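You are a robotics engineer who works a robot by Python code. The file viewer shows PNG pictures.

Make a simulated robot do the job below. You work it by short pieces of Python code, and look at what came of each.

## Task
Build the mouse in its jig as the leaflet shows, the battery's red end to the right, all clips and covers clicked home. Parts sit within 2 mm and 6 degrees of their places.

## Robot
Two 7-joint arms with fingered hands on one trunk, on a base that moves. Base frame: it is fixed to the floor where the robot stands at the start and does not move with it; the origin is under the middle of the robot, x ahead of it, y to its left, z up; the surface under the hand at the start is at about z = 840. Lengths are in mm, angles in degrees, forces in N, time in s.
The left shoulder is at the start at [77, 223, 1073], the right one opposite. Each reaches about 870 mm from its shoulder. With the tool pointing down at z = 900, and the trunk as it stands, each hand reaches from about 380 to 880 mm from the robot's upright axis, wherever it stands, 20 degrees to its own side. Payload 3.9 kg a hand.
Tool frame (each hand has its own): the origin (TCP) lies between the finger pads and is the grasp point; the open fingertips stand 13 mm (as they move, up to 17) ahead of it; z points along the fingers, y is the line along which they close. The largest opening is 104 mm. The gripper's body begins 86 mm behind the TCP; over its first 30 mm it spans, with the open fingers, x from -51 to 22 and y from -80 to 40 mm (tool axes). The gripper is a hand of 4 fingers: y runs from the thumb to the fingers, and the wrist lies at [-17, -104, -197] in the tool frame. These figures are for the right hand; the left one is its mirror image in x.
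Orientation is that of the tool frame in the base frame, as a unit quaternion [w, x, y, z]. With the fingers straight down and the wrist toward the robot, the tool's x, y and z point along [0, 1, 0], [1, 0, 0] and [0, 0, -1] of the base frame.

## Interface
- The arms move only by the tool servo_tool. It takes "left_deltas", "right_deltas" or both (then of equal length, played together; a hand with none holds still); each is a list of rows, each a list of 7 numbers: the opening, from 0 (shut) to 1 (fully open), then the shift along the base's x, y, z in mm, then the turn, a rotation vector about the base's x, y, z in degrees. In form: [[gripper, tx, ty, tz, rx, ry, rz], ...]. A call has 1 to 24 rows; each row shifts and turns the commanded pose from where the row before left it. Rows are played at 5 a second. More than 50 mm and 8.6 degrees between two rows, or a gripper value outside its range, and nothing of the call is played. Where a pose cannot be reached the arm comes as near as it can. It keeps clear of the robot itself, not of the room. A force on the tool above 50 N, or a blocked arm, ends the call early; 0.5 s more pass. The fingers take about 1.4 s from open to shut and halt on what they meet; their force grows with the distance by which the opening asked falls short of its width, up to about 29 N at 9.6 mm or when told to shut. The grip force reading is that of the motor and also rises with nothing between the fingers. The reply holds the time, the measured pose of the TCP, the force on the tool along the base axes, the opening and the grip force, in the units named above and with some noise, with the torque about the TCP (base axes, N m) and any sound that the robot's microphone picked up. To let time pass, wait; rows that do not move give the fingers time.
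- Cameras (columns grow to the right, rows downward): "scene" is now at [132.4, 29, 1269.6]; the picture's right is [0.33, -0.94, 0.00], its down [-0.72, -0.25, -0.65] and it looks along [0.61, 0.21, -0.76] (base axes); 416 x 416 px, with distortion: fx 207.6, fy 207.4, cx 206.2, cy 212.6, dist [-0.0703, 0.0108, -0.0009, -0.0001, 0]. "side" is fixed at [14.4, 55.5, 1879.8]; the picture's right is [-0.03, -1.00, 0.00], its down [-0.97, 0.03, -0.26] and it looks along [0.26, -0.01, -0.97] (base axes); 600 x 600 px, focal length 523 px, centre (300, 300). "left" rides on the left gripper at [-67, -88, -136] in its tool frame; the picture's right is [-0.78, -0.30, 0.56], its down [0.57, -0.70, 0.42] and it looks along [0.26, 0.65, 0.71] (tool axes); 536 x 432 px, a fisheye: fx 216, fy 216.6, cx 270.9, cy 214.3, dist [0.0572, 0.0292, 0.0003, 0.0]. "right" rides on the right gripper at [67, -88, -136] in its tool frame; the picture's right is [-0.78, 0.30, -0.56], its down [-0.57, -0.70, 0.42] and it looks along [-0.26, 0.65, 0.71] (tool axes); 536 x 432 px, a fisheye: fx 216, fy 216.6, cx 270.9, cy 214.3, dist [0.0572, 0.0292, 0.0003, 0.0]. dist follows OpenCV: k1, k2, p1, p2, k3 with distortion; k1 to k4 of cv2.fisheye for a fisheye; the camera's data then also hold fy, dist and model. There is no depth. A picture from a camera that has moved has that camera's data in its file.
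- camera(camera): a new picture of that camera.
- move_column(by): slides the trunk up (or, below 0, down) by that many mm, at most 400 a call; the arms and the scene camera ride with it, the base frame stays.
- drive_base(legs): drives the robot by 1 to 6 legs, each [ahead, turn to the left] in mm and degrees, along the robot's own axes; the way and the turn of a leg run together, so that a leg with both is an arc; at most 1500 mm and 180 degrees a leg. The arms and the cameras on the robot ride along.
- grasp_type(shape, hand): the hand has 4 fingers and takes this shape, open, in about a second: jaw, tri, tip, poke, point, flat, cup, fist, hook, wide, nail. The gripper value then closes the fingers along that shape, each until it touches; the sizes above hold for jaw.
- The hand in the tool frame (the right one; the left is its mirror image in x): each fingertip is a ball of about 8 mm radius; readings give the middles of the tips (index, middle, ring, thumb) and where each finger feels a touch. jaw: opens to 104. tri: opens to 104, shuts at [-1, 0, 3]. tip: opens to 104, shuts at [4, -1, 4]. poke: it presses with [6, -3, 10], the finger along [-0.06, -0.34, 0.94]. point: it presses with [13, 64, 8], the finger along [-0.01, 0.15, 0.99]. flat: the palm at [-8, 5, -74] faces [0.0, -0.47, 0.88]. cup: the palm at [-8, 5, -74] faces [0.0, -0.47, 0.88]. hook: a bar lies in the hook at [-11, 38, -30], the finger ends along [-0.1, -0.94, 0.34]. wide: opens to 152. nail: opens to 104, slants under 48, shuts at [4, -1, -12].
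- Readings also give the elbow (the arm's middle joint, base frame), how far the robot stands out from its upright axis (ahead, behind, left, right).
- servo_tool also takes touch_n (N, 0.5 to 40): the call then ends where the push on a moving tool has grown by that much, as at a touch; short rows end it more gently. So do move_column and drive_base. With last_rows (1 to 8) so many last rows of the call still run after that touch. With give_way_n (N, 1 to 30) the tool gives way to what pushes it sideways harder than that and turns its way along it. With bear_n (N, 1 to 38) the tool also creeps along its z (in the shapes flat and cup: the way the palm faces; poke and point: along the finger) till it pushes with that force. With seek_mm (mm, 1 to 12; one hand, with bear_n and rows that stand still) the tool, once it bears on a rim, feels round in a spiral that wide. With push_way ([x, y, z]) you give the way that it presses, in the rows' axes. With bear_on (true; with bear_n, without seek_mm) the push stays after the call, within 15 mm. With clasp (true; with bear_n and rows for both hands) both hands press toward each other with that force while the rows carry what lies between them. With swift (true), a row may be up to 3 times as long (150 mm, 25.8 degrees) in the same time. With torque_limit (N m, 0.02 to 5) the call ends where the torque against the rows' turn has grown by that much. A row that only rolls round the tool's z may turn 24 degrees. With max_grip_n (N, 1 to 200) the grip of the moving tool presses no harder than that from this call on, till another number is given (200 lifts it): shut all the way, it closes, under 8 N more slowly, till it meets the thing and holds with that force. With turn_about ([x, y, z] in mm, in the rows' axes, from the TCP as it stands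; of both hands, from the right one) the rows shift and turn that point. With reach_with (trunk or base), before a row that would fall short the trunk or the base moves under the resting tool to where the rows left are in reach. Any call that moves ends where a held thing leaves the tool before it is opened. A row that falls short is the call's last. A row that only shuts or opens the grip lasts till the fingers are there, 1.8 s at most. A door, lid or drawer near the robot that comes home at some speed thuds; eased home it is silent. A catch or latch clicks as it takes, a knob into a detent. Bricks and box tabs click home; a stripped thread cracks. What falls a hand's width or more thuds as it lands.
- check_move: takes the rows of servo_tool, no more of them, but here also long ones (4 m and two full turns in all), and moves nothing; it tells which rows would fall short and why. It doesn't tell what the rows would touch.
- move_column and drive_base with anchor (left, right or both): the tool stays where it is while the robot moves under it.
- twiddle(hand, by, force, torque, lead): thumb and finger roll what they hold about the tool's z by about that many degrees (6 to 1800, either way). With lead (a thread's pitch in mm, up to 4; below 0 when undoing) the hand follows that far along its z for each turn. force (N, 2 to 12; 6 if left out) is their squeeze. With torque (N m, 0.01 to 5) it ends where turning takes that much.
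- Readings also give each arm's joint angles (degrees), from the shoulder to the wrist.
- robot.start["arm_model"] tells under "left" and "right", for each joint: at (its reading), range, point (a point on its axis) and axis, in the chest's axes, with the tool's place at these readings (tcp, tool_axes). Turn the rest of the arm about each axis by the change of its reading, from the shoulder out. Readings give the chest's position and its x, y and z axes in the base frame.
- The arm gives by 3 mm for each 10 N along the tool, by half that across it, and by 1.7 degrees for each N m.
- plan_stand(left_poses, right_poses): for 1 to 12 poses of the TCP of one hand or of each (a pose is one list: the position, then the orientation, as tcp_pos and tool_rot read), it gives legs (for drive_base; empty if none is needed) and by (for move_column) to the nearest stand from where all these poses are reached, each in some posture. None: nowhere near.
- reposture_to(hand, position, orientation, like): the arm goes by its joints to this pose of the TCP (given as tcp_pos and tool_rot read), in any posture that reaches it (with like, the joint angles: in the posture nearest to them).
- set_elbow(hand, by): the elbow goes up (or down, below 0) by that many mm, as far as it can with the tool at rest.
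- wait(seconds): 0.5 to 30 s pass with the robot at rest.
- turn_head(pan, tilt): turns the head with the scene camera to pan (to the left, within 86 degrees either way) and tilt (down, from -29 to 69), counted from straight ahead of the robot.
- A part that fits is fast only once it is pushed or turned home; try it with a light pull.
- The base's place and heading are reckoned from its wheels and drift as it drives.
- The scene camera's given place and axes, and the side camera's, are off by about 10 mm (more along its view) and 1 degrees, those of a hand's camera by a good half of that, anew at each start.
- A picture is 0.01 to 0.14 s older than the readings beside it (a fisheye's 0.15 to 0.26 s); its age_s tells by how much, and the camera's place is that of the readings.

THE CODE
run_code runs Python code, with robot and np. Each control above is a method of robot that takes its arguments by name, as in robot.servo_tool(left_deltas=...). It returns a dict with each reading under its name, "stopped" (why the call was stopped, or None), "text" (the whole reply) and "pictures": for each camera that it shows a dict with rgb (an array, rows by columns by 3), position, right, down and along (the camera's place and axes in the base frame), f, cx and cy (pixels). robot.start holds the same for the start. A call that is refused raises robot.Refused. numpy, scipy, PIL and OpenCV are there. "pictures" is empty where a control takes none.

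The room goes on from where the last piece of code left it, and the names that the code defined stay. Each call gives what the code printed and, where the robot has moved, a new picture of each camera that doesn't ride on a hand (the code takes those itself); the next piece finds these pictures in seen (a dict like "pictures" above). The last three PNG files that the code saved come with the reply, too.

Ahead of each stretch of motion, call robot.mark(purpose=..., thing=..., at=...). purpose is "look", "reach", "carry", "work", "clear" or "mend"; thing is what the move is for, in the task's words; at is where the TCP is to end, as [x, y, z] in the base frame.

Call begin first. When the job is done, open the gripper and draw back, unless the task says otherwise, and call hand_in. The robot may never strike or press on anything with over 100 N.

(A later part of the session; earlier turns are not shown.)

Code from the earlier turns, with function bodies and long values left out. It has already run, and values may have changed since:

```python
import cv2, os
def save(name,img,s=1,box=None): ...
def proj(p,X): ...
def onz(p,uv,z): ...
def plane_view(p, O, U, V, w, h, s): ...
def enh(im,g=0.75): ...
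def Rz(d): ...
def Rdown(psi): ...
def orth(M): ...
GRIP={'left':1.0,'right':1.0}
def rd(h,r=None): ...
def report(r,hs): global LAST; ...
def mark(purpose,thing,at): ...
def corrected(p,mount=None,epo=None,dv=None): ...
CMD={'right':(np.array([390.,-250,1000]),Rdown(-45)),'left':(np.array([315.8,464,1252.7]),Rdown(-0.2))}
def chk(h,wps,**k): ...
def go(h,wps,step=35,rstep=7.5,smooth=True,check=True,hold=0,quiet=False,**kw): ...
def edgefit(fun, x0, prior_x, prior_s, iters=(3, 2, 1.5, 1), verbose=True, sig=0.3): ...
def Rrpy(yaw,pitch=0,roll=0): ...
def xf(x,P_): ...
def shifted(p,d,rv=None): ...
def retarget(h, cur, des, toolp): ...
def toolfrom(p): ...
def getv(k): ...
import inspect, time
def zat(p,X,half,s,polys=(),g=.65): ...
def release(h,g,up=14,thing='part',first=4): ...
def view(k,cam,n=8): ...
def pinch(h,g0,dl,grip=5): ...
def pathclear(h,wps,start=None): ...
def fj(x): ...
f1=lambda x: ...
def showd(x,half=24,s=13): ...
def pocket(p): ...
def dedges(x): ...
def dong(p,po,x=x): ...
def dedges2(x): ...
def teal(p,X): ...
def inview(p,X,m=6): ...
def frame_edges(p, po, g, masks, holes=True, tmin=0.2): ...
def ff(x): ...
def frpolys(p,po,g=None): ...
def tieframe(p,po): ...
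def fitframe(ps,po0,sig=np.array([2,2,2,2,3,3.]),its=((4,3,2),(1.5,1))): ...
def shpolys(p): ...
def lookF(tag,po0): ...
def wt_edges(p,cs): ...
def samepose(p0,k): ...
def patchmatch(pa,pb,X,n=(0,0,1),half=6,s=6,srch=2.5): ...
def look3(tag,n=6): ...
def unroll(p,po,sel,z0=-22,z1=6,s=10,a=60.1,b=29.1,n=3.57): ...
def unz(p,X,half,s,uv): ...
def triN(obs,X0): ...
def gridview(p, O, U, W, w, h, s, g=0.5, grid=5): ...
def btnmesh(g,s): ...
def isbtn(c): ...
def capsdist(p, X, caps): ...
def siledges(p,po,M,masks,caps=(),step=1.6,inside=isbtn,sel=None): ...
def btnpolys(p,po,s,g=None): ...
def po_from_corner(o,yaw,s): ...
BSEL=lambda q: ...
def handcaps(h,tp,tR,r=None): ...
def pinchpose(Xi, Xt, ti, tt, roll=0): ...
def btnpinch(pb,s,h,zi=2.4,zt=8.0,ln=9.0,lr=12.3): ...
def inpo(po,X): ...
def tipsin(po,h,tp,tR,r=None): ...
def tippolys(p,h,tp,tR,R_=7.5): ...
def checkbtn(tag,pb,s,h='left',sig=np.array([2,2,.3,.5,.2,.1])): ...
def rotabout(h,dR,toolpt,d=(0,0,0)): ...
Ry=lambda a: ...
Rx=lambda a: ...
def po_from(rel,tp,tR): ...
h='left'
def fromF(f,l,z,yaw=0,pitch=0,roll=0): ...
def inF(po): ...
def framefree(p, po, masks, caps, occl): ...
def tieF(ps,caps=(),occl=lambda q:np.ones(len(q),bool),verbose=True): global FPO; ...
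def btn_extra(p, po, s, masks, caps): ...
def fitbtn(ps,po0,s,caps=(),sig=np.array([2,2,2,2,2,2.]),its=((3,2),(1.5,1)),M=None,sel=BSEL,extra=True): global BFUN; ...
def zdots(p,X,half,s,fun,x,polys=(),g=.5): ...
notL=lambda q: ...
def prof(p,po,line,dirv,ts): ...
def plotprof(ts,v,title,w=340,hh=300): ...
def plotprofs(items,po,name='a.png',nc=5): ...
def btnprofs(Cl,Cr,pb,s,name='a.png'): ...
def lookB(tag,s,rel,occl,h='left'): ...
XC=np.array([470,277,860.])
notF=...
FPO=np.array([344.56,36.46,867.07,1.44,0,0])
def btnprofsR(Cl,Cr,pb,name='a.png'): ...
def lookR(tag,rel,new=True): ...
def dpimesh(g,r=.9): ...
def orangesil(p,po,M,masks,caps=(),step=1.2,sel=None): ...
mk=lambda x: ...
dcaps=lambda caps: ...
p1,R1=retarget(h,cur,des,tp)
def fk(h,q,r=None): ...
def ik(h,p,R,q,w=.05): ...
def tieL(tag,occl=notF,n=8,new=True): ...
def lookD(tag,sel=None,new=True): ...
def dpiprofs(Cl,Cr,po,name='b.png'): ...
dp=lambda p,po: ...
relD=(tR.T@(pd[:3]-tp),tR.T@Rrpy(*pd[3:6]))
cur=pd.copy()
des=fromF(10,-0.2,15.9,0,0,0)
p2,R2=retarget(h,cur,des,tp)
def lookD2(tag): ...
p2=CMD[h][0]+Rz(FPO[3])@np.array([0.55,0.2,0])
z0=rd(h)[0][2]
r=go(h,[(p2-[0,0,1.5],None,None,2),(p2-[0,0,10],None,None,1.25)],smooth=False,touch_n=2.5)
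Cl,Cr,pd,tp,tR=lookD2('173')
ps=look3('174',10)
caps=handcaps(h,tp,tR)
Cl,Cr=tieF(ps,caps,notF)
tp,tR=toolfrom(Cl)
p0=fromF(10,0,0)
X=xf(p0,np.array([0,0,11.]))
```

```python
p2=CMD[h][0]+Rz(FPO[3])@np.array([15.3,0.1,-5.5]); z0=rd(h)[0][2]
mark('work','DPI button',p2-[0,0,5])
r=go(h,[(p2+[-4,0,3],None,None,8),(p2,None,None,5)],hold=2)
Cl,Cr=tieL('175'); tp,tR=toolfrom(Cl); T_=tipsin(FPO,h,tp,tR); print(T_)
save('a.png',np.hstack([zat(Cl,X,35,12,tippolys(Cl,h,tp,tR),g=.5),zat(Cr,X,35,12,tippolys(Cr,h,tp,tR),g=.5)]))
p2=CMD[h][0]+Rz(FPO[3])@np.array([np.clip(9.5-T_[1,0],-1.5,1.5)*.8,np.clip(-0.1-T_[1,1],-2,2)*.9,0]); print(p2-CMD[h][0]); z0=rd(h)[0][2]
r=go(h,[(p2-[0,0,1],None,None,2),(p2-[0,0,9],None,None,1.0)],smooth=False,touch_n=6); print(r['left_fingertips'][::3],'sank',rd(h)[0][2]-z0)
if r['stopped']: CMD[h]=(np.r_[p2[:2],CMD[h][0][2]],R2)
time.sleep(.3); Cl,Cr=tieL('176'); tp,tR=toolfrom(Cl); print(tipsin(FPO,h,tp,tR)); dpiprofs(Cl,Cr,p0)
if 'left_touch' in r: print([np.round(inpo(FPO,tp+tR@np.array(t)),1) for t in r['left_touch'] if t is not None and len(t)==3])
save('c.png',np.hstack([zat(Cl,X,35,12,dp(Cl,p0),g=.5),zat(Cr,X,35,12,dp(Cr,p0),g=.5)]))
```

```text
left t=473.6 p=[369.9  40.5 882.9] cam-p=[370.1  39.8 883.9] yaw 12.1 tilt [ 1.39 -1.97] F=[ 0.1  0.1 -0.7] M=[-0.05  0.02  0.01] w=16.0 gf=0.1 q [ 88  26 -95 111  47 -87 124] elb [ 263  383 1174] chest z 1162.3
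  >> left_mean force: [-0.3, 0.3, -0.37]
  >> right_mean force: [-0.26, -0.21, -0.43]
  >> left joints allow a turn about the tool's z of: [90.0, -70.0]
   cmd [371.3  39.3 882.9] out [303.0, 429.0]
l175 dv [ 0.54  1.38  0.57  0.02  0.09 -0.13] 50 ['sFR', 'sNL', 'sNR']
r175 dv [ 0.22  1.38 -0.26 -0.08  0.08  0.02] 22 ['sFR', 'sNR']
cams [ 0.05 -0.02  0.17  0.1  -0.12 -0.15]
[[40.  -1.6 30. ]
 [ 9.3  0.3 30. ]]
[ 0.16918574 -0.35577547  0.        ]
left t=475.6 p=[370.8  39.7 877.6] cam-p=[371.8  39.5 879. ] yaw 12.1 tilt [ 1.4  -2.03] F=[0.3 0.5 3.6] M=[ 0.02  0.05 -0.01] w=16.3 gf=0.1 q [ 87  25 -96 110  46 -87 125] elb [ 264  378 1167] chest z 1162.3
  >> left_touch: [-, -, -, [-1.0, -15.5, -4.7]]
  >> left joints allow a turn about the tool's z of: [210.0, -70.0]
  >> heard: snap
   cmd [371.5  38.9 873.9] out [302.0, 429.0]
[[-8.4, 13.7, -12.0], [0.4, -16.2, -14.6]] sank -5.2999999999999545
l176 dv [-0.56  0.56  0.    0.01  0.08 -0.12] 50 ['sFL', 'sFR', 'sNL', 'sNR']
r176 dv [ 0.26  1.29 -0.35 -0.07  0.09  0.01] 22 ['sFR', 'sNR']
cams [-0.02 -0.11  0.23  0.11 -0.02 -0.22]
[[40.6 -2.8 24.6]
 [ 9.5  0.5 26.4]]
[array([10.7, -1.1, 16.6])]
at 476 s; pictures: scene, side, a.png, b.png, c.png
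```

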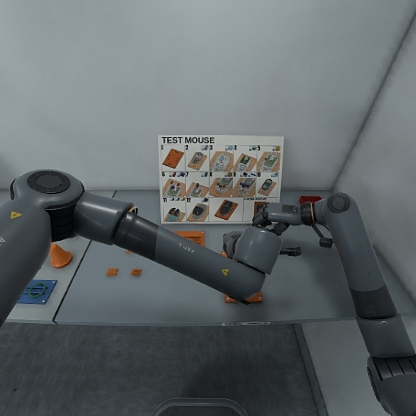

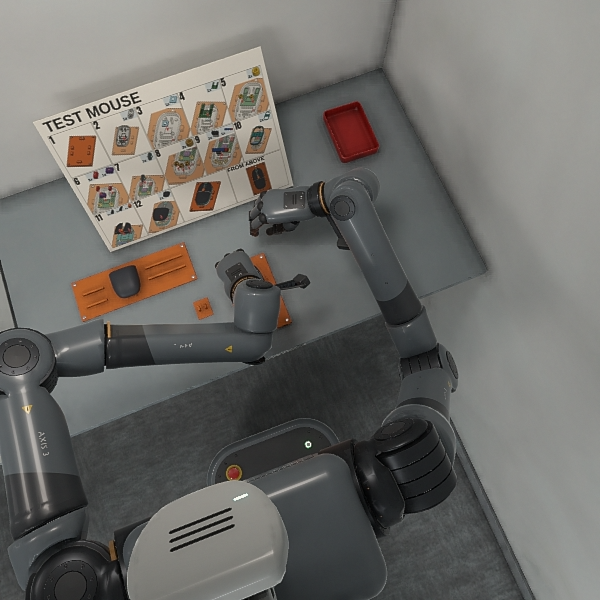

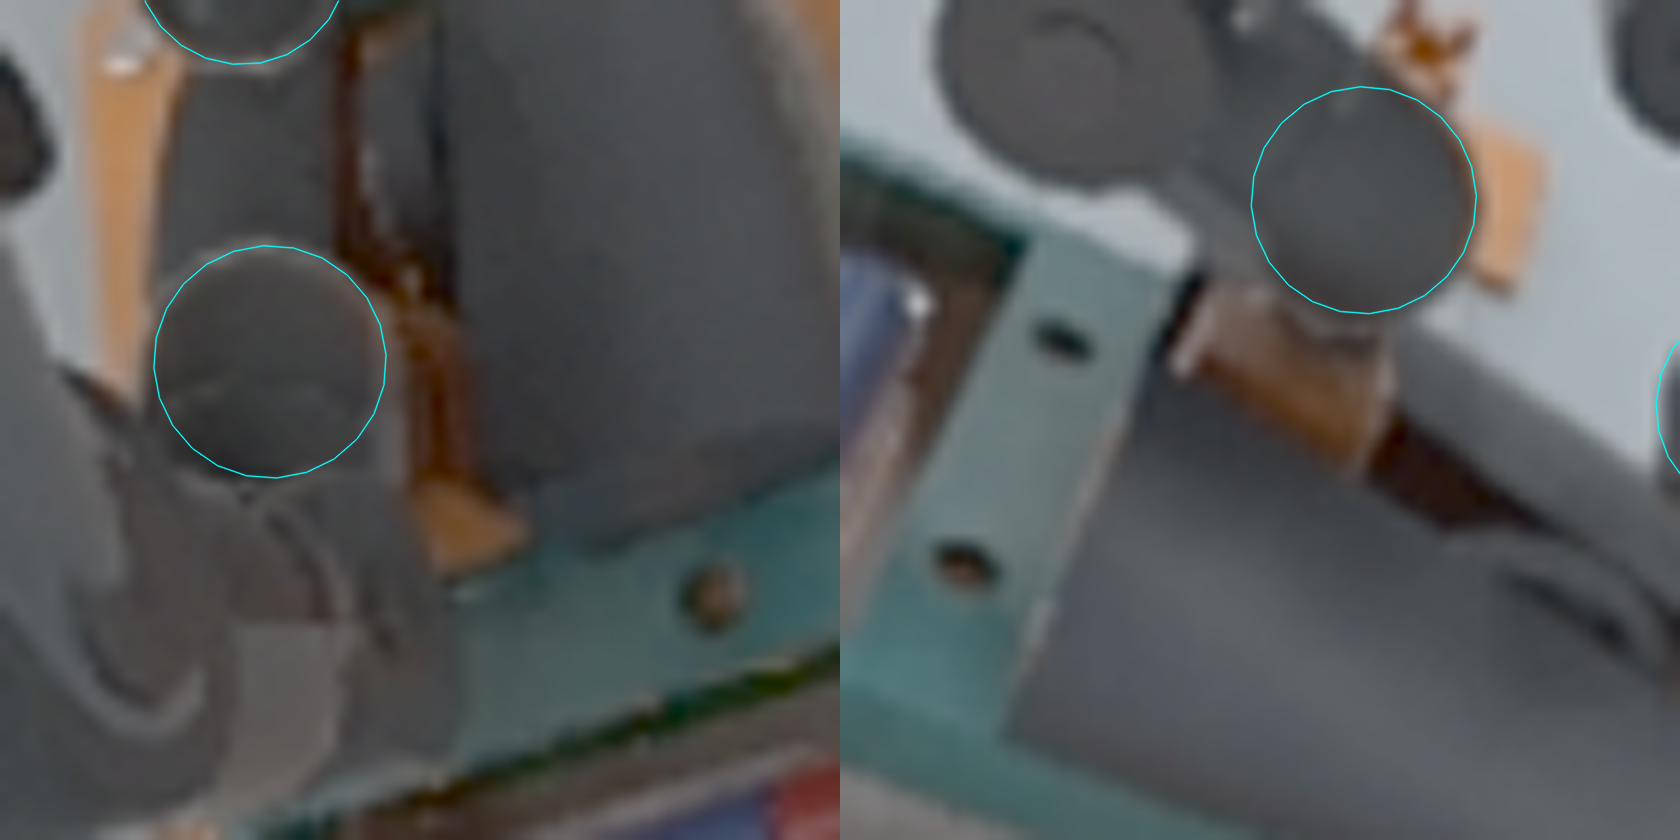

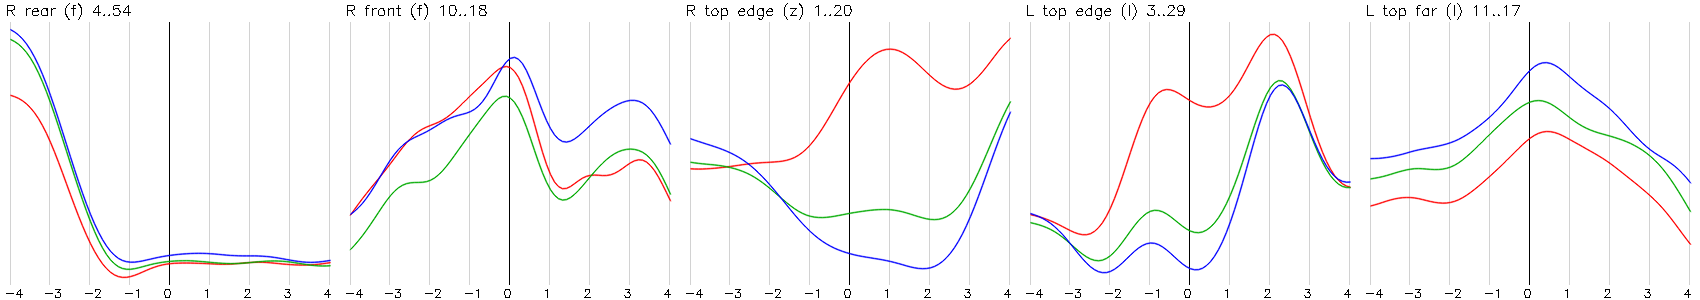

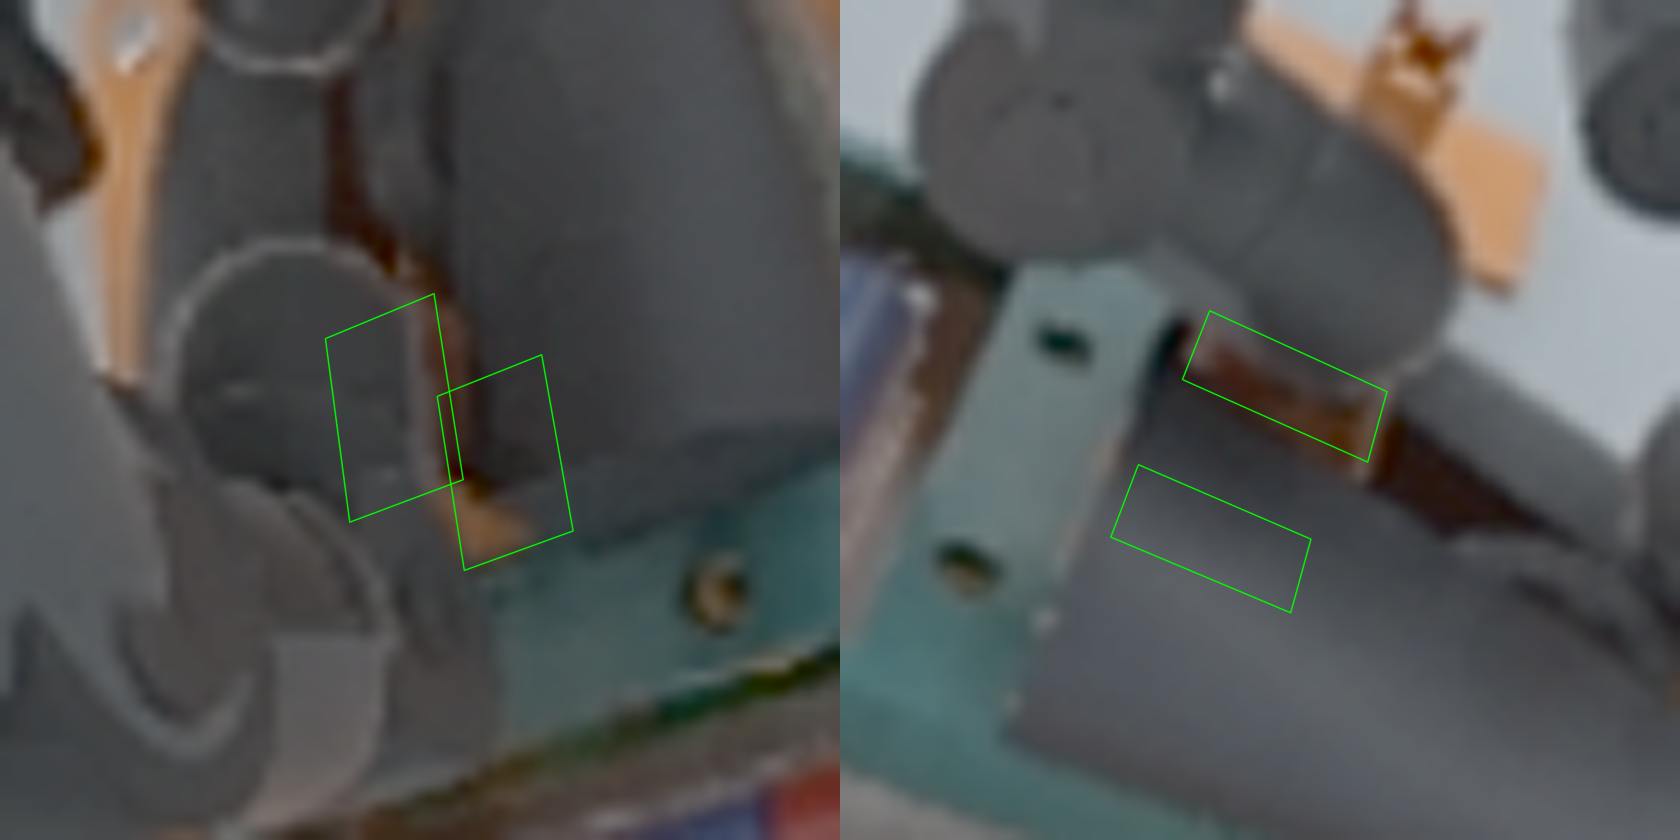

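```python
CG=np.array([-.5,60.1,29.05,3.57,17.,19.,19.,16.,10.,5.,2.8])   # f0,a,b,n,H at f=0,-12,-24,-36,-48,-60, p
_UC=np.r_[np.linspace(0,.8,17),1-np.linspace(.42,0.02,16)**2][:,None]; _TC=np.linspace(0,np.pi,37)[None,:]
from scipy.interpolate import CubicSpline
def covmesh(g):
    f0,a,b,n=g[:4]; f=f0+(-a-f0)*_UC; w=b*np.maximum(1-np.abs(f/a)**n,1e-9)**(1/n)
    H=CubicSpline([0,12,24,36,48,60],g[4:10])(-f); e=2/g[10]
    return np.stack([f+0*_TC,w*np.sign(np.cos(_TC))*np.abs(np.cos(_TC))**e,H*np.abs(np.sin(_TC))**e],-1).reshape(-1,3)
def covpolys(p,po,g=None):
    M=covmesh(CG if g is None else g).reshape(-1,37,3)
    return [(proj(p,xf(po,w)),c) for w,c in ((np.r_[M[:,0],M[::-1,-1],M[:1,0]],(255,255,0)),(M[0],(255,0,0)),(M[:,18],(255,0,0)))]
p=corrected(getv('l1')); half=int(np.clip(52*216/np.linalg.norm(XC-p['position']),30,150))
C=np.array([onz(p,unz(p,XC,half,450/(2*half),u),853) for u in ((99,152),(345,112))]); print(C)
ks=['l89','l27','l26','l85','l1','r62','r57','l109','l82','r118']; ps=[corrected(getv(k)) for k in ks]
x0=np.r_[C.mean(0)[:2]+[.5,0],852,1.3,0,0,CG,np.zeros(3*len(ks))]; sg=np.r_[2,2,1,2,.3,.1,[.7,.01,.01,.01,4,4,4,4,4,4,.5],[.7]*(3*len(ks))]; x=x0.copy()
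for its in ((5,4),(3,2),(2,1.5),(1.2,1)):
    ms=[{} for k in ks]
    def fun(x):
        M=covmesh(x[6:17]); return sum([siledges(shifted(p,x[17+3*i:20+3*i]),x[:6],M,ms[i],step=3) for i,p in enumerate(ps)],[])
    x=edgefit(fun,x,x0,sg,iters=its,verbose=False)
print(np.round(x[:6],2),np.round(x[6:17],2),np.round(x[17:].reshape(-1,3),1).tolist(),sep='\n'); xc=x.copy()
ims=[]
for i in (0,1,3,4,5,6,7,9):
    q=shifted(ps[i],x[17+3*i:20+3*i]); half=int(np.clip(52*216/np.linalg.norm(XC-q['position']),20,150)); ims.append(cv2.resize(zdots(q,XC,half,7,fun,x,covpolys(q,x[:6],x[6:17])[:1],g=.55),(450,450),interpolation=cv2.INTER_AREA))
save('a.png',np.vstack([np.hstack(ims[:4]),np.hstack(ims[4:8])]))
```

```text
[[491.46504041 307.90737551 853.        ]
 [492.74967082 250.12744336 853.        ]]
[491.82 279.34 851.09   1.23   0.01  -0.  ]
[-0.24 60.1  29.05  3.57 16.17 17.52 17.51 16.19 13.84  6.25  2.65]
[[0.1, -0.5, -0.2], [-0.1, 0.4, 0.1], [-0.2, 0.3, 0.2], [0.7, -0.6, 0.5], [0.0, 0.2, 0.4], [0.0, -0.0, 0.0], [-0.0, -0.0, -0.1], [-0.0, -0.1, -0.5], [-0.0, 0.5, 0.0], [-0.3, -0.1, -0.0]]
at 476 s; pictures: a.png
```

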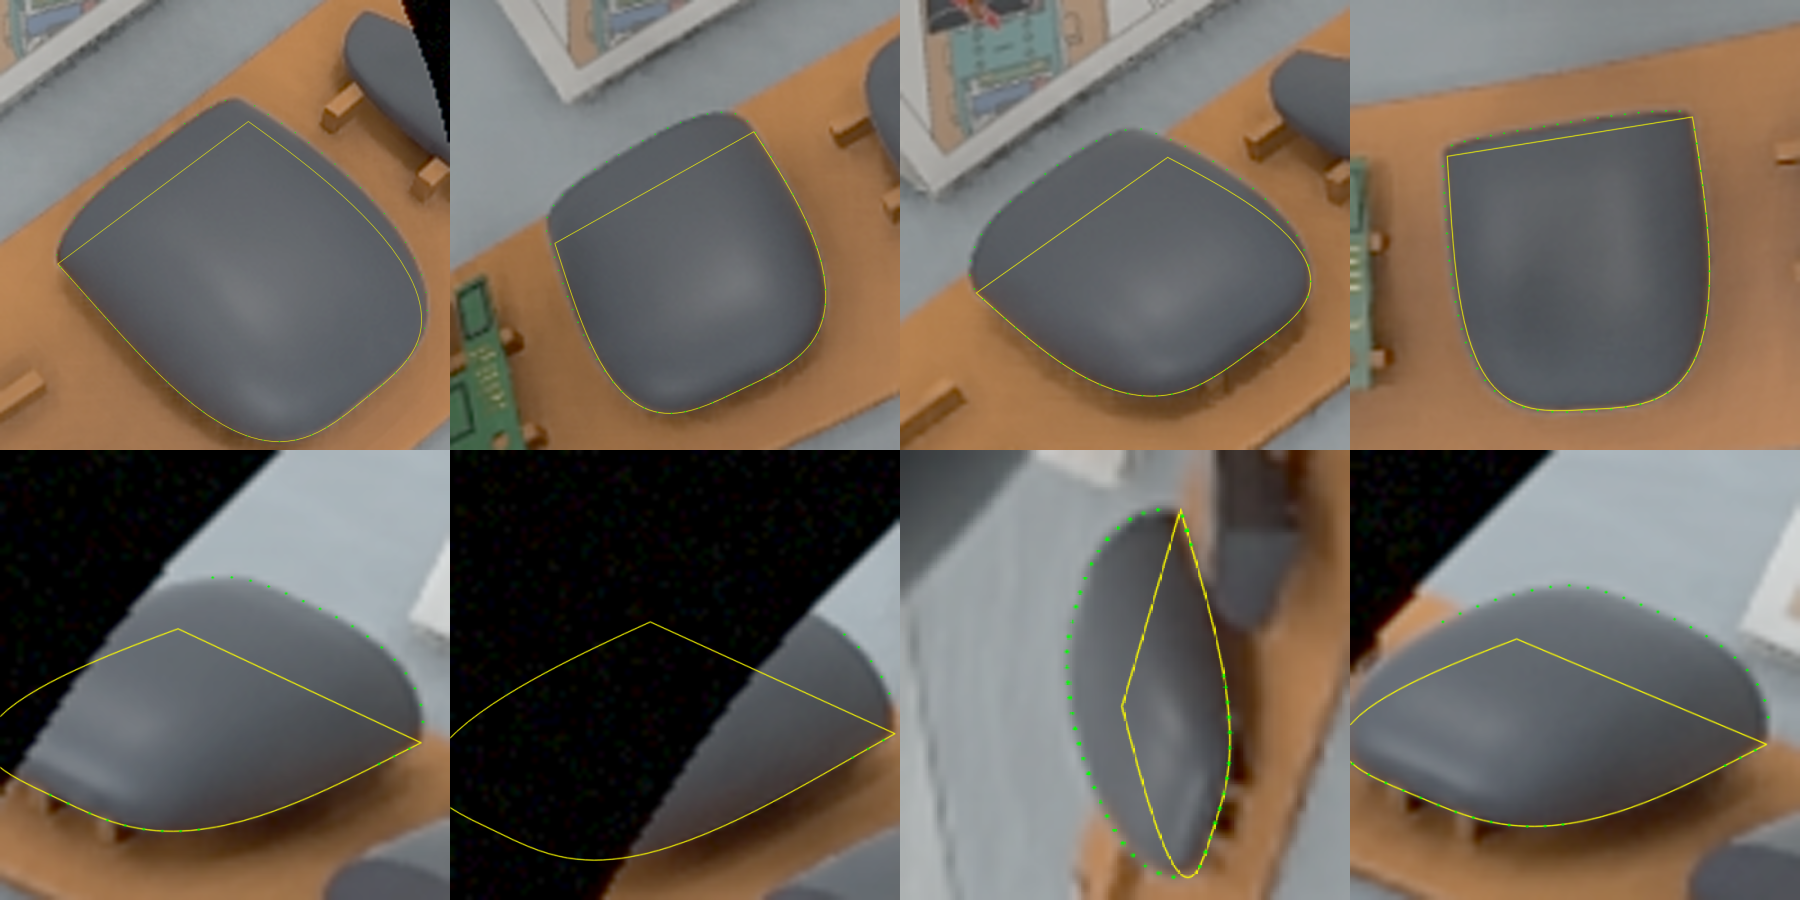

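```python
CPO=np.r_[xc[:2],851.4,xc[3],0,0]; CG=xc[6:17].copy(); CG[0]=-.45; CG[4:10]-=.3; CM=covmesh(CG)
Rc=Rrpy(*CPO[3:6])
save('a.png',np.vstack([gridview(corrected(getv(k)),xf(CPO,np.array([-60,60,0.])),-Rc[:,1],Rc[:,0],130,75,8,g=.55,grid=10) for k in ('l1','l89')]))
Rf=Rrpy(*FPO[3:6]); save('b.png',np.hstack([enh(plane_view(p,xf(FPO,np.array([-28,0,-4.])),-Rf[:,1],Rf[:,0],76,80,10),.6) for p in (Cl,Cr)]))
def covpinch(pc,f=-24.5,z=3.3):
    return pinchpose(xf(pc,np.array([f,-34.6,z])),xf(pc,np.array([f,34.6,z])),np.array([-10.,33,4.2]),np.array([0,-36.,3.2]))
Tg,Rg,a=covpinch(CPO); print(Tg,a)
Tj,Rj,_=covpinch(fromF(0,0,8)); print(Tj)
CMD[h]=(np.r_[CMD[h][0][:2],877.],R2); c=CMD[h][0].copy()
w1=[(c+[0,2,16],None,None,12),(np.array([400,120,912.]),Rdown(-20),.3),(Tg+[-6,-14,46],Rdown(-76),.45),(Tg+[0,0,36],Rg,.5,14)]
w2=[(Tg,Rg),(Tg+[0,0,30],Rg),(np.array([430,230,905.]),Rg),(Tj+[4,25,18],Rj),(Tj,Rj)]
chk(h,w1); chk(h,w1+w2); print(pathclear(h,w1)[-3:])
```

```text
[472.49885075 278.21002227 858.42134834] [-80.52780496  -0.83031549]
[326.11778101  35.40502988 882.09134834]
18 rows: every row is in reach
15 rows: every row is in reach
[([468, 268, 902], (79, 5, 228, 7, np.float64(65.0), 0)), ([471, 275, 897], (74, 5, 226, 7, np.float64(60.1), 0)), ([472, 278, 894], (72, 5, 225, 7, np.float64(57.6), 0))]
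at 476 s; pictures: scene, side, a.png, b.png
```

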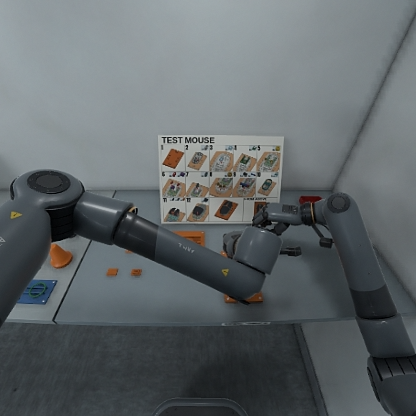

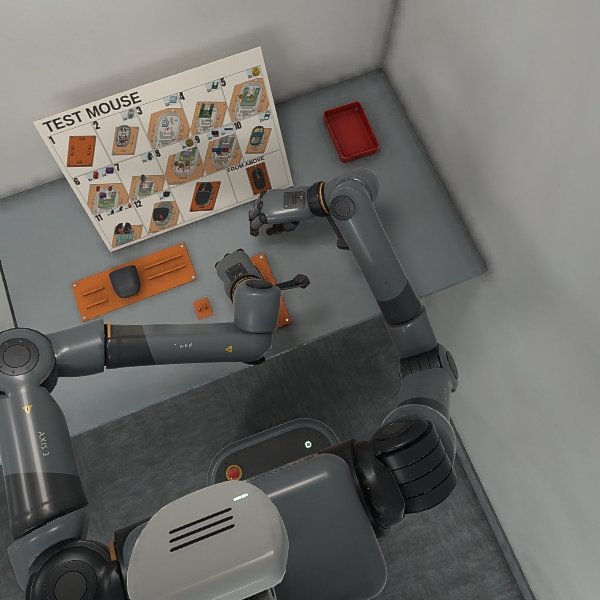

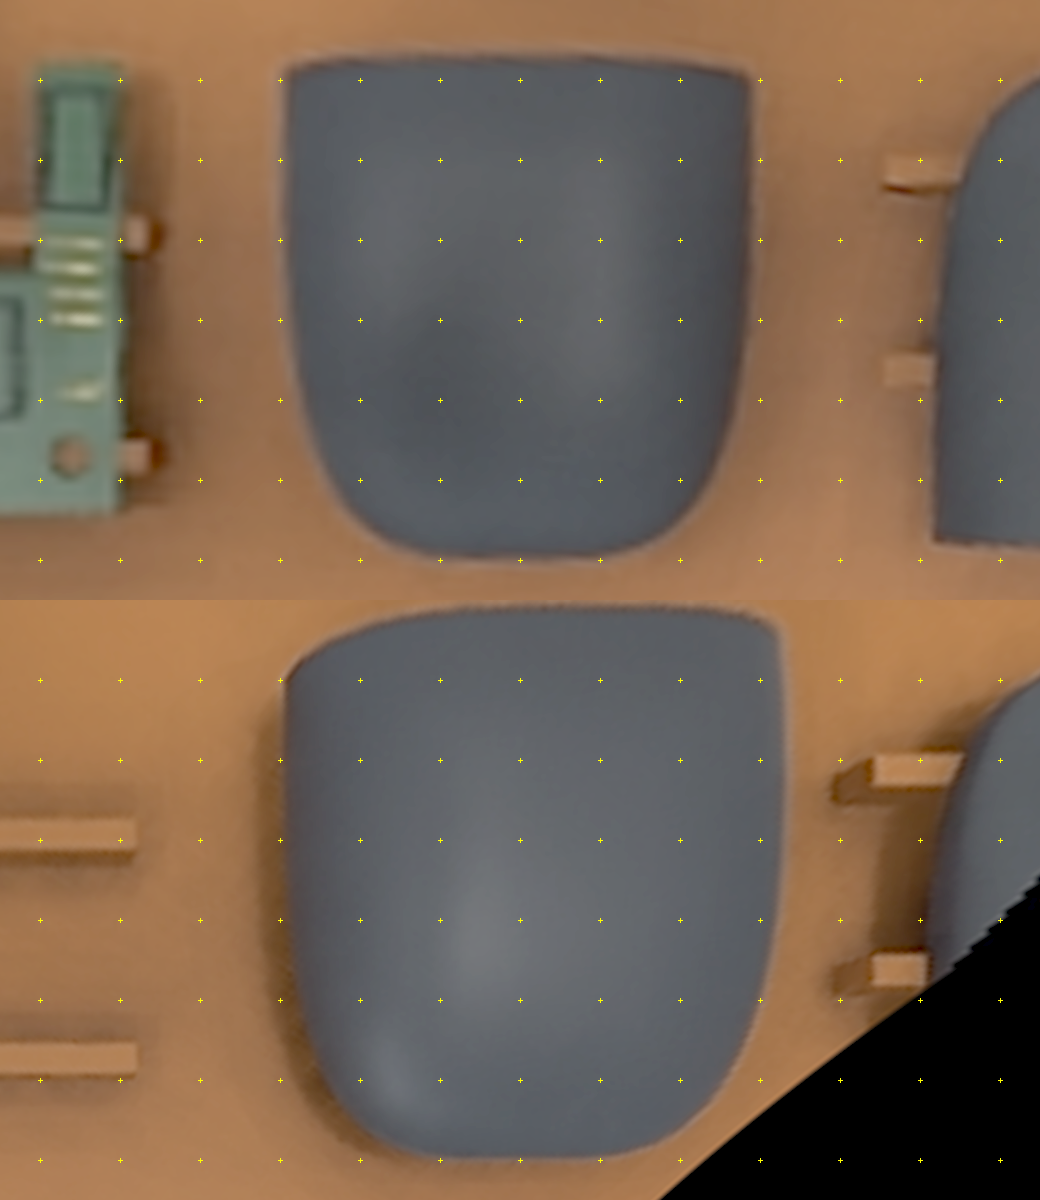

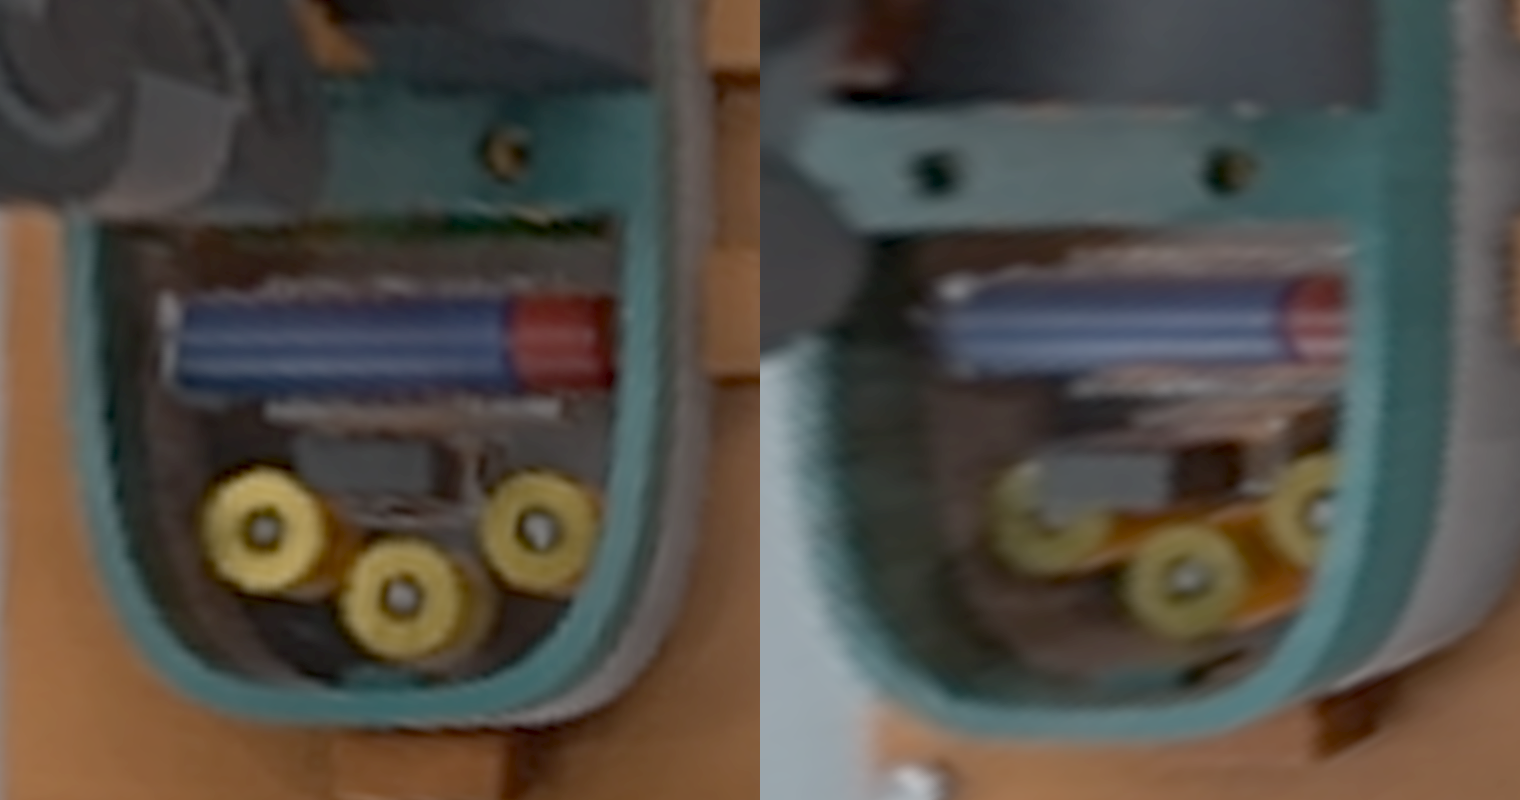

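```python
Tg,Rg,a=covpinch(CPO,f=-25.5)
w1=[(c+[0,2,16],None,None,12),(np.array([400,120,912.]),Rdown(-20),.3),(Tg+[-6,-14,46],Rdown(-76),.45),(Tg+[0,0,34],Rg,.5,14)]
mark('reach','palm cover',Tg); r=go(h,w1)
r=robot.grasp_type(shape='tip',hand='left'); GRIP[h]=1.0; report(r,[h])
Cl,Cr=look3('177',8); tp,tR=toolfrom(Cl); caps=handcaps(h,tp,tR)
def fitcov(ps,po0,caps=(),sig=np.array([2,2,.3,1,.1,.1]),its=((3,2),(1.5,1)),sel=None):
    global CFUN
    po=po0.copy()
    for it in its:
        ms=[{} for p in ps]; CFUN=lambda x:sum([siledges(p,x,CM,m,caps,step=2,sel=sel) for p,m in zip(ps,ms)],[]); po=edgefit(CFUN,po,po0,sig,iters=it,verbose=it[-1]==1)
    return po
pc=fitcov([Cl],CPO,caps); print(np.round(pc-CPO,2),CMD[h][0]-tp)
save('a.png',zdots(Cl,XC,110,4,CFUN,pc,g=.55)); save('b.png',zat(Cr,xf(FPO,np.array([5,0,5.])),80,7,g=.5))
```

```text
left t=479.7 p=[470.6 279.6 889.9] cam-p=[471.2 279.2 890.9] yaw -80.8 tilt [ 0.13 -0.8 ] F=[-0.8  0.2  0.5] M=[ 0.01 -0.    0.03] w=52.2 gf=0.0 q [ 81  65 -88  95 125 -45 -51] elb [ 186  556 1210] chest z 1164.4
  >> left joints allow a turn about the tool's z of: [140.0, -20.0]
   cmd [471.5 278.2 892.4] out [488.0, 428.0]
left t=480.6 p=[470.8 279.7 889.9] cam-p=[471.3 279.3 890.8] yaw -80.7 tilt [ 0.16 -0.76] F=[-0.3  0.9 -0.7] M=[ 0.01 -0.03  0.  ] w=98.4 gf=0.0 q [ 81  65 -88  95 125 -45 -51] elb [ 186  556 1210] chest z 1164.4
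l177 dv [-0.99 -0.04  0.13 -0.03 -0.01  0.02] 35 ['sFL', 'sNL', 'tNL']
r177 dv [ 0.12  1.35 -0.09 -0.08  0.09  0.02] 23 ['sFR', 'sNR', 'tNR']
x [491.87 279.12 851.56   1.2    0.    -0.01] 
sd [0.12 0.22 0.24 0.38 0.1  0.1 ]
edges [(71, 71, 0.01), (6, 6, 0.32)]
[ 0.04 -0.22  0.16 -0.02  0.   -0.01] [ 1.11941683 -1.05838981  1.40802037]
at 481 s; pictures: scene, side, a.png, b.png
```

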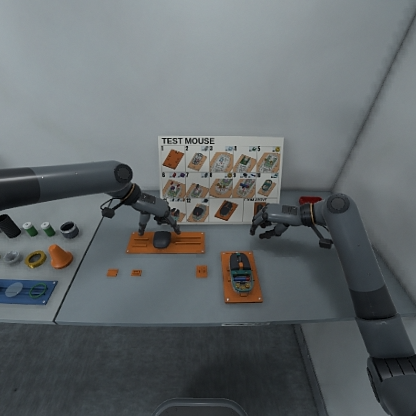

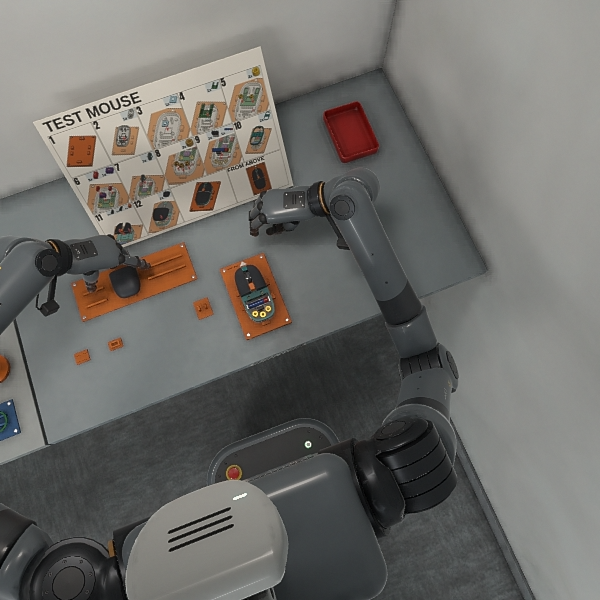

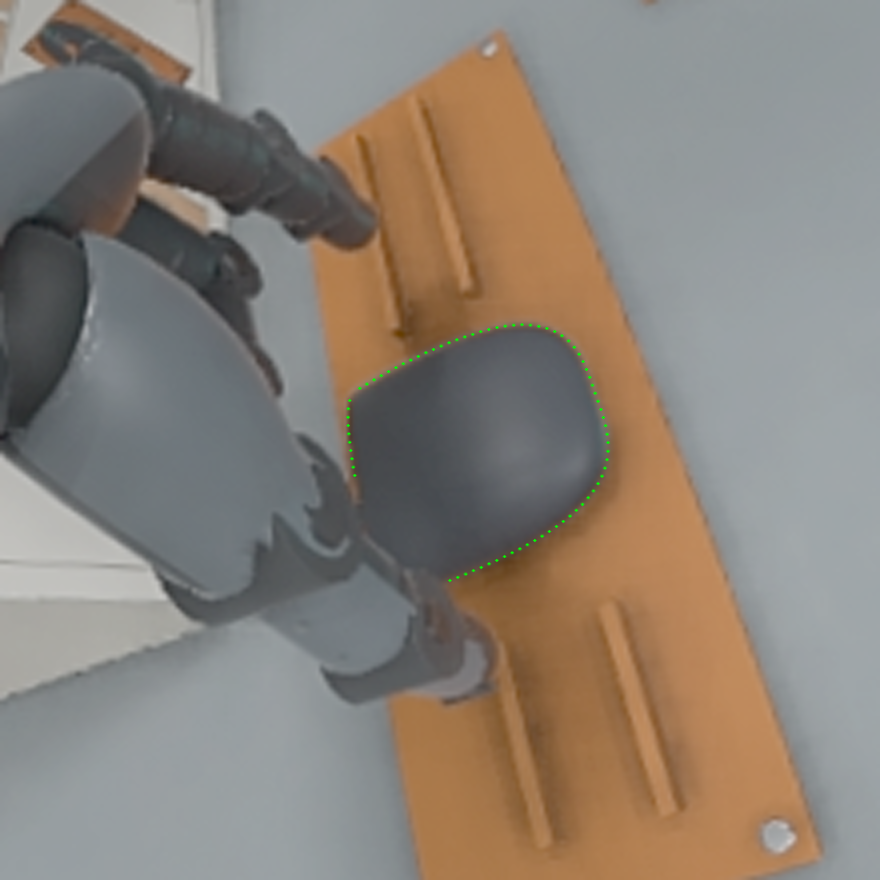

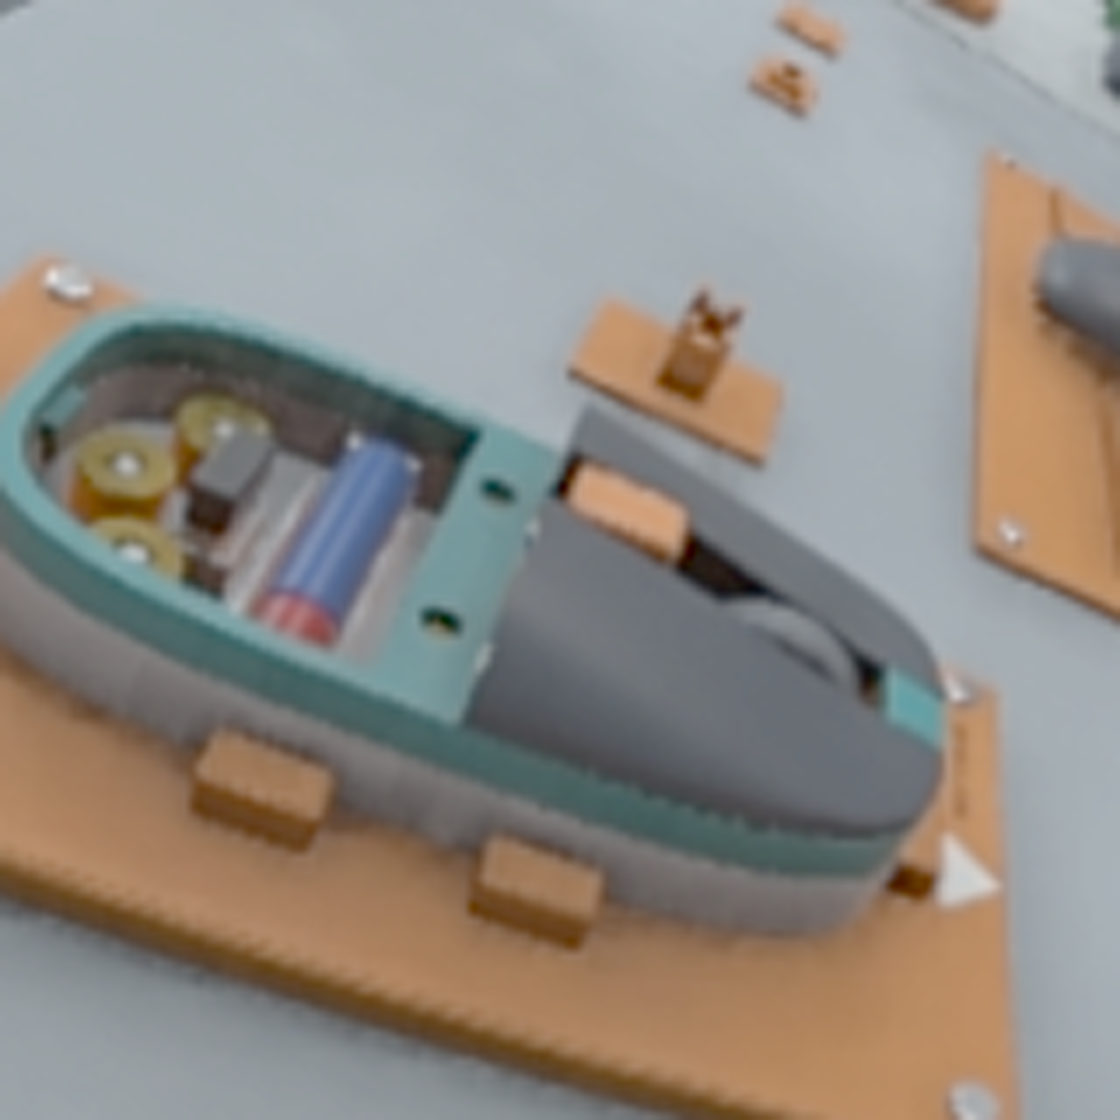

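```python
CPO=np.r_[pc[:2],851.4,pc[3],0,0]
Tg,Rg,a=covpinch(CPO,f=-25.5); d=Tg-tp; tgt=CMD[h][0]+d*[.8,.8,1]; print(d)
mark('reach','palm cover',Tg)
r=go(h,[(tgt+[0,0,20],Rg,.68,6),(tgt+[0,0,5],Rg,.615,5)],smooth=False,hold=3); print(r['left_fingertips'][::3])
def checkcov(tag,sig=np.array([2,2,.3,.5,.1,.1]),p0=None):
    Cl=view('l'+tag,'left'); tp,tR=toolfrom(Cl); caps=handcaps(h,tp,tR); pc=fitcov([Cl],CPO if p0 is None else p0,caps,sig=sig); print('tips in cover',tipsin(pc,h,tp,tR).tolist())
    save('a.png',zdots(Cl,xf(pc,np.array([-28,0,5.])),80,6,CFUN,pc,tippolys(Cl,h,tp,tR),g=.55)); return Cl,pc,tp,tR
Cl,pc,tp,tR=checkcov('178')
```

```text
[  1.16109753  -1.27331572 -32.59197963]
left t=482.4 p=[473.5 277.1 862.6] cam-p=[473.2 277.9 862.3] yaw -80.6 tilt [ 0.24 -0.8 ] F=[-0.6 -0.1  0. ] M=[ 0.02 -0.01  0.02] w=64.1 gf=0.0 q [ 80  62 -90  93 126 -42 -53] elb [ 194  549 1197] chest z 1162.6
  >> left_mean force: [0.12, 0.0, 0.07]
  >> right_mean force: [-0.15, 0.2, -0.16]
  >> left joints allow a turn about the tool's z of: [140.0, -20.0]
   cmd [472.4 277.2 864.8] out [482.0, 428.0]
[[-11.1, 39.1, 3.8], [-0.5, -41.1, 3.0]]
l178 dv [-0.93 -0.46  0.14 -0.03  0.04  0.  ] 37 ['sFL', 'sNL', 'tNL']
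x [491.9  278.94 851.43   1.1   -0.    -0.01] 
sd [0.12 0.26 0.24 0.35 0.1  0.1 ]
edges [(55, 55, 0.01), (5, 5, 0.25)]
tips in cover [[-25.1, -41.5, 7.8], [-26.1, 39.4, 7.4]]
at 482 s; pictures: scene, side, a.png
```

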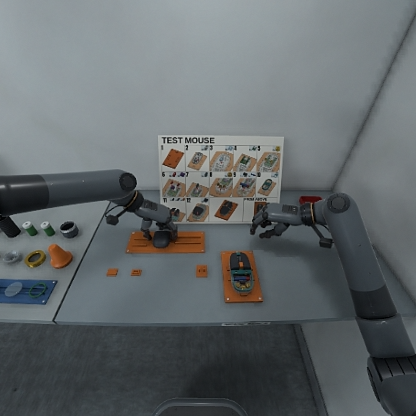

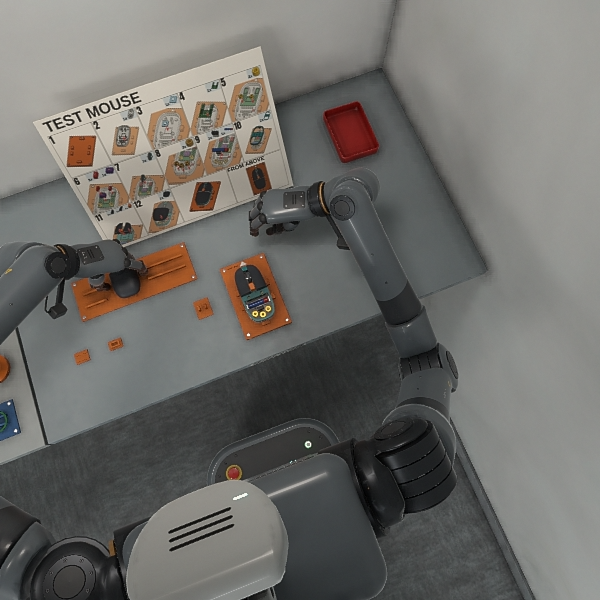

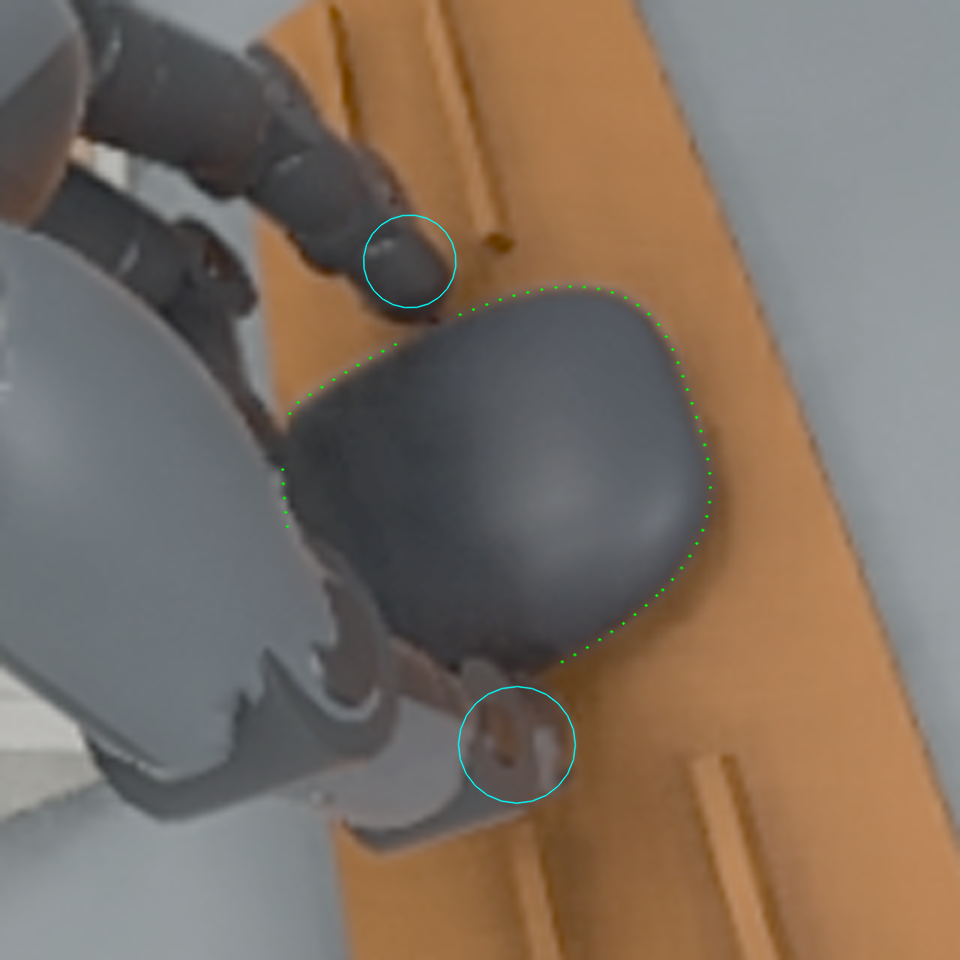

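```python
tgt=CMD[h][0]+Rz(pc[3])@np.array([-0.3,0.5,0])
mark('reach','palm cover',tgt-[0,0,4.5])
r=go(h,[(tgt-[0,0,1],None,None,2),(tgt-[0,0,8],None,None,1.25)],smooth=False,touch_n=2.5); CMD[h]=(np.r_[tgt[:2],CMD[h][0][2]],Rg); time.sleep(.3)
Cl,pc,tp,tR=checkcov('179'); T_=tipsin(pc,h,tp,tR)
if r['stopped'] and T_[:,2].max()<5:
    r=pinch(h,.615,(0,0,0.5),grip=7)
    Cl,pc,tp,tR=checkcov('180',sig=np.array([2,2,.4,1.5,.7,.7])); relC=(tR.T@(pc[:3]-tp),tR.T@Rrpy(*pc[3:6]))
    if 50<r['left_width']<58:
        mark('carry','palm cover',CMD[h][0]+[0,0,8])
        r=go(h,[(CMD[h][0]+[0,0,8],None,None,3)],smooth=False,hold=2); print(r['left_fingertips'][::3])
        Cl=view('l181','left'); p0=po_from(relC,*toolfrom(Cl)); Cl,pc,tp,tR=checkcov('181b',sig=np.array([1,1,1.5,1.5,3,2]),p0=p0); print(np.round(pc-p0,2))
```

```text
left t=484.4 p=[472.2 277.2 857.6] cam-p=[472.7 278.2 858.5] yaw -80.7 tilt [ 0.28 -0.68] F=[-0.7 -0.7  0. ] M=[0.01 0.01 0.03] w=65.0 gf=0.1 q [ 80  62 -90  93 125 -42 -53] elb [ 195  550 1196] chest z 1162.6
  >> left_touch: [-, -, -, [4.9, -47.4, 5.8]]
  >> left joints allow a turn about the tool's z of: [140.0, -20.0]
  >> stopped in row 7 (left hand): the force on the tool changed by as much as was asked; the commanded pose now lies on the row's line, as far along as the tool got
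  STOPPED: stopped in row 7 (left hand): the force on the tool changed by as much as was asked; the commanded pose now lies on the row's line, as far along as the tool got
   cmd [472.2 277.2 857.6] out [482.0, 429.0]
l179 dv [-1.58 -0.24 -0.41 -0.05  0.08  0.04] 39 ['sFL', 'sNL', 'tNL']
x [491.86 279.06 851.42   1.15  -0.01  -0.01] 
sd [0.12 0.28 0.26 0.35 0.1  0.1 ]
edges [(50, 50, 0.02), (3, 3, 0.99)]
tips in cover [[-26.3, -41.1, 3.3], [-26.1, 39.0, 3.3]]
left t=486.0 p=[471.6 278.5 858.2] cam-p=[471.5 279.6 857.9] yaw -80.6 tilt [ 0.16 -0.82] F=[ 0.1 -1.   0.1] M=[-0.01 -0.02 -0.02] w=51.0 gf=7.0 q [ 80  62 -90  93 125 -42 -53] elb [ 193  554 1196] chest z 1162.6
  >> left_mean force: [0.34, -0.2, 0.62]
  >> left_touch: [[-8.5, 26.0, 5.2], -, -, [1.7, -30.4, 3.3]]
  >> right_mean force: [0.12, -0.35, -0.02]
  >> left joints allow a turn about the tool's z of: [140.0, -20.0]
[[-10.0, 30.6, 4.5], [1.5, -37.1, 2.3]]
l180 dv [-0.62 -0.18  0.41  0.03 -0.01 -0.07] 39 ['sFL', 'sNL', 'tNL']
x [492.2  281.54 851.33   0.53   0.05  -0.22] 
sd [0.2  0.37 0.36 0.56 0.46 0.46]
edges [(47, 47, 0.04), (2, 3, 0.68)]
tips in cover [[-26.6, -33.8, 2.7], [-25.7, 34.9, 4.3]]
left t=487.1 p=[471.9 279.5 864.9] cam-p=[472.  279.5 864.8] yaw -80.6 tilt [ 0.18 -0.74] F=[-0.5  0.1 -1.3] M=[0.   0.01 0.  ] w=51.0 gf=6.8 q [ 80  63 -90  94 125 -43 -52] elb [ 193  555 1199] chest z 1162.6
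  >> left_mean force: [0.14, 0.26, -0.09]
  >> left_touch: [[-8.0, 25.2, 5.0], -, -, [-0.5, -31.1, 5.3]]
  >> right_mean force: [-0.12, -0.34, 0.23]
  >> left joints allow a turn about the tool's z of: [140.0, -20.0]
   cmd [472.1 277.7 866.1] out [484.0, 429.0]
[[-10.0, 30.6, 4.5], [1.5, -37.1, 2.3]]
l181 dv [-0.8   0.35  1.23 -0.04 -0.   -0.01] 39 ['jT', 'sFL', 'sNL', 'tNL']
l181b dv [-0.8   0.34  1.21 -0.04 -0.01 -0.01] 39 ['jT', 'sFL', 'sNL', 'tNL']
x [492.66 282.09 858.91   0.55  -0.28  -0.28] 
sd [0.32 0.52 0.72 0.56 0.58 0.81]
edges [(46, 46, 0.02), (6, 6, 0.23)]
tips in cover [[-26.6, -34.0, 3.0], [-25.7, 34.6, 4.6]]
[ 0.04  0.27 -0.17 -0.   -0.31 -0.06]
at 487 s; pictures: scene, side, a.png
```

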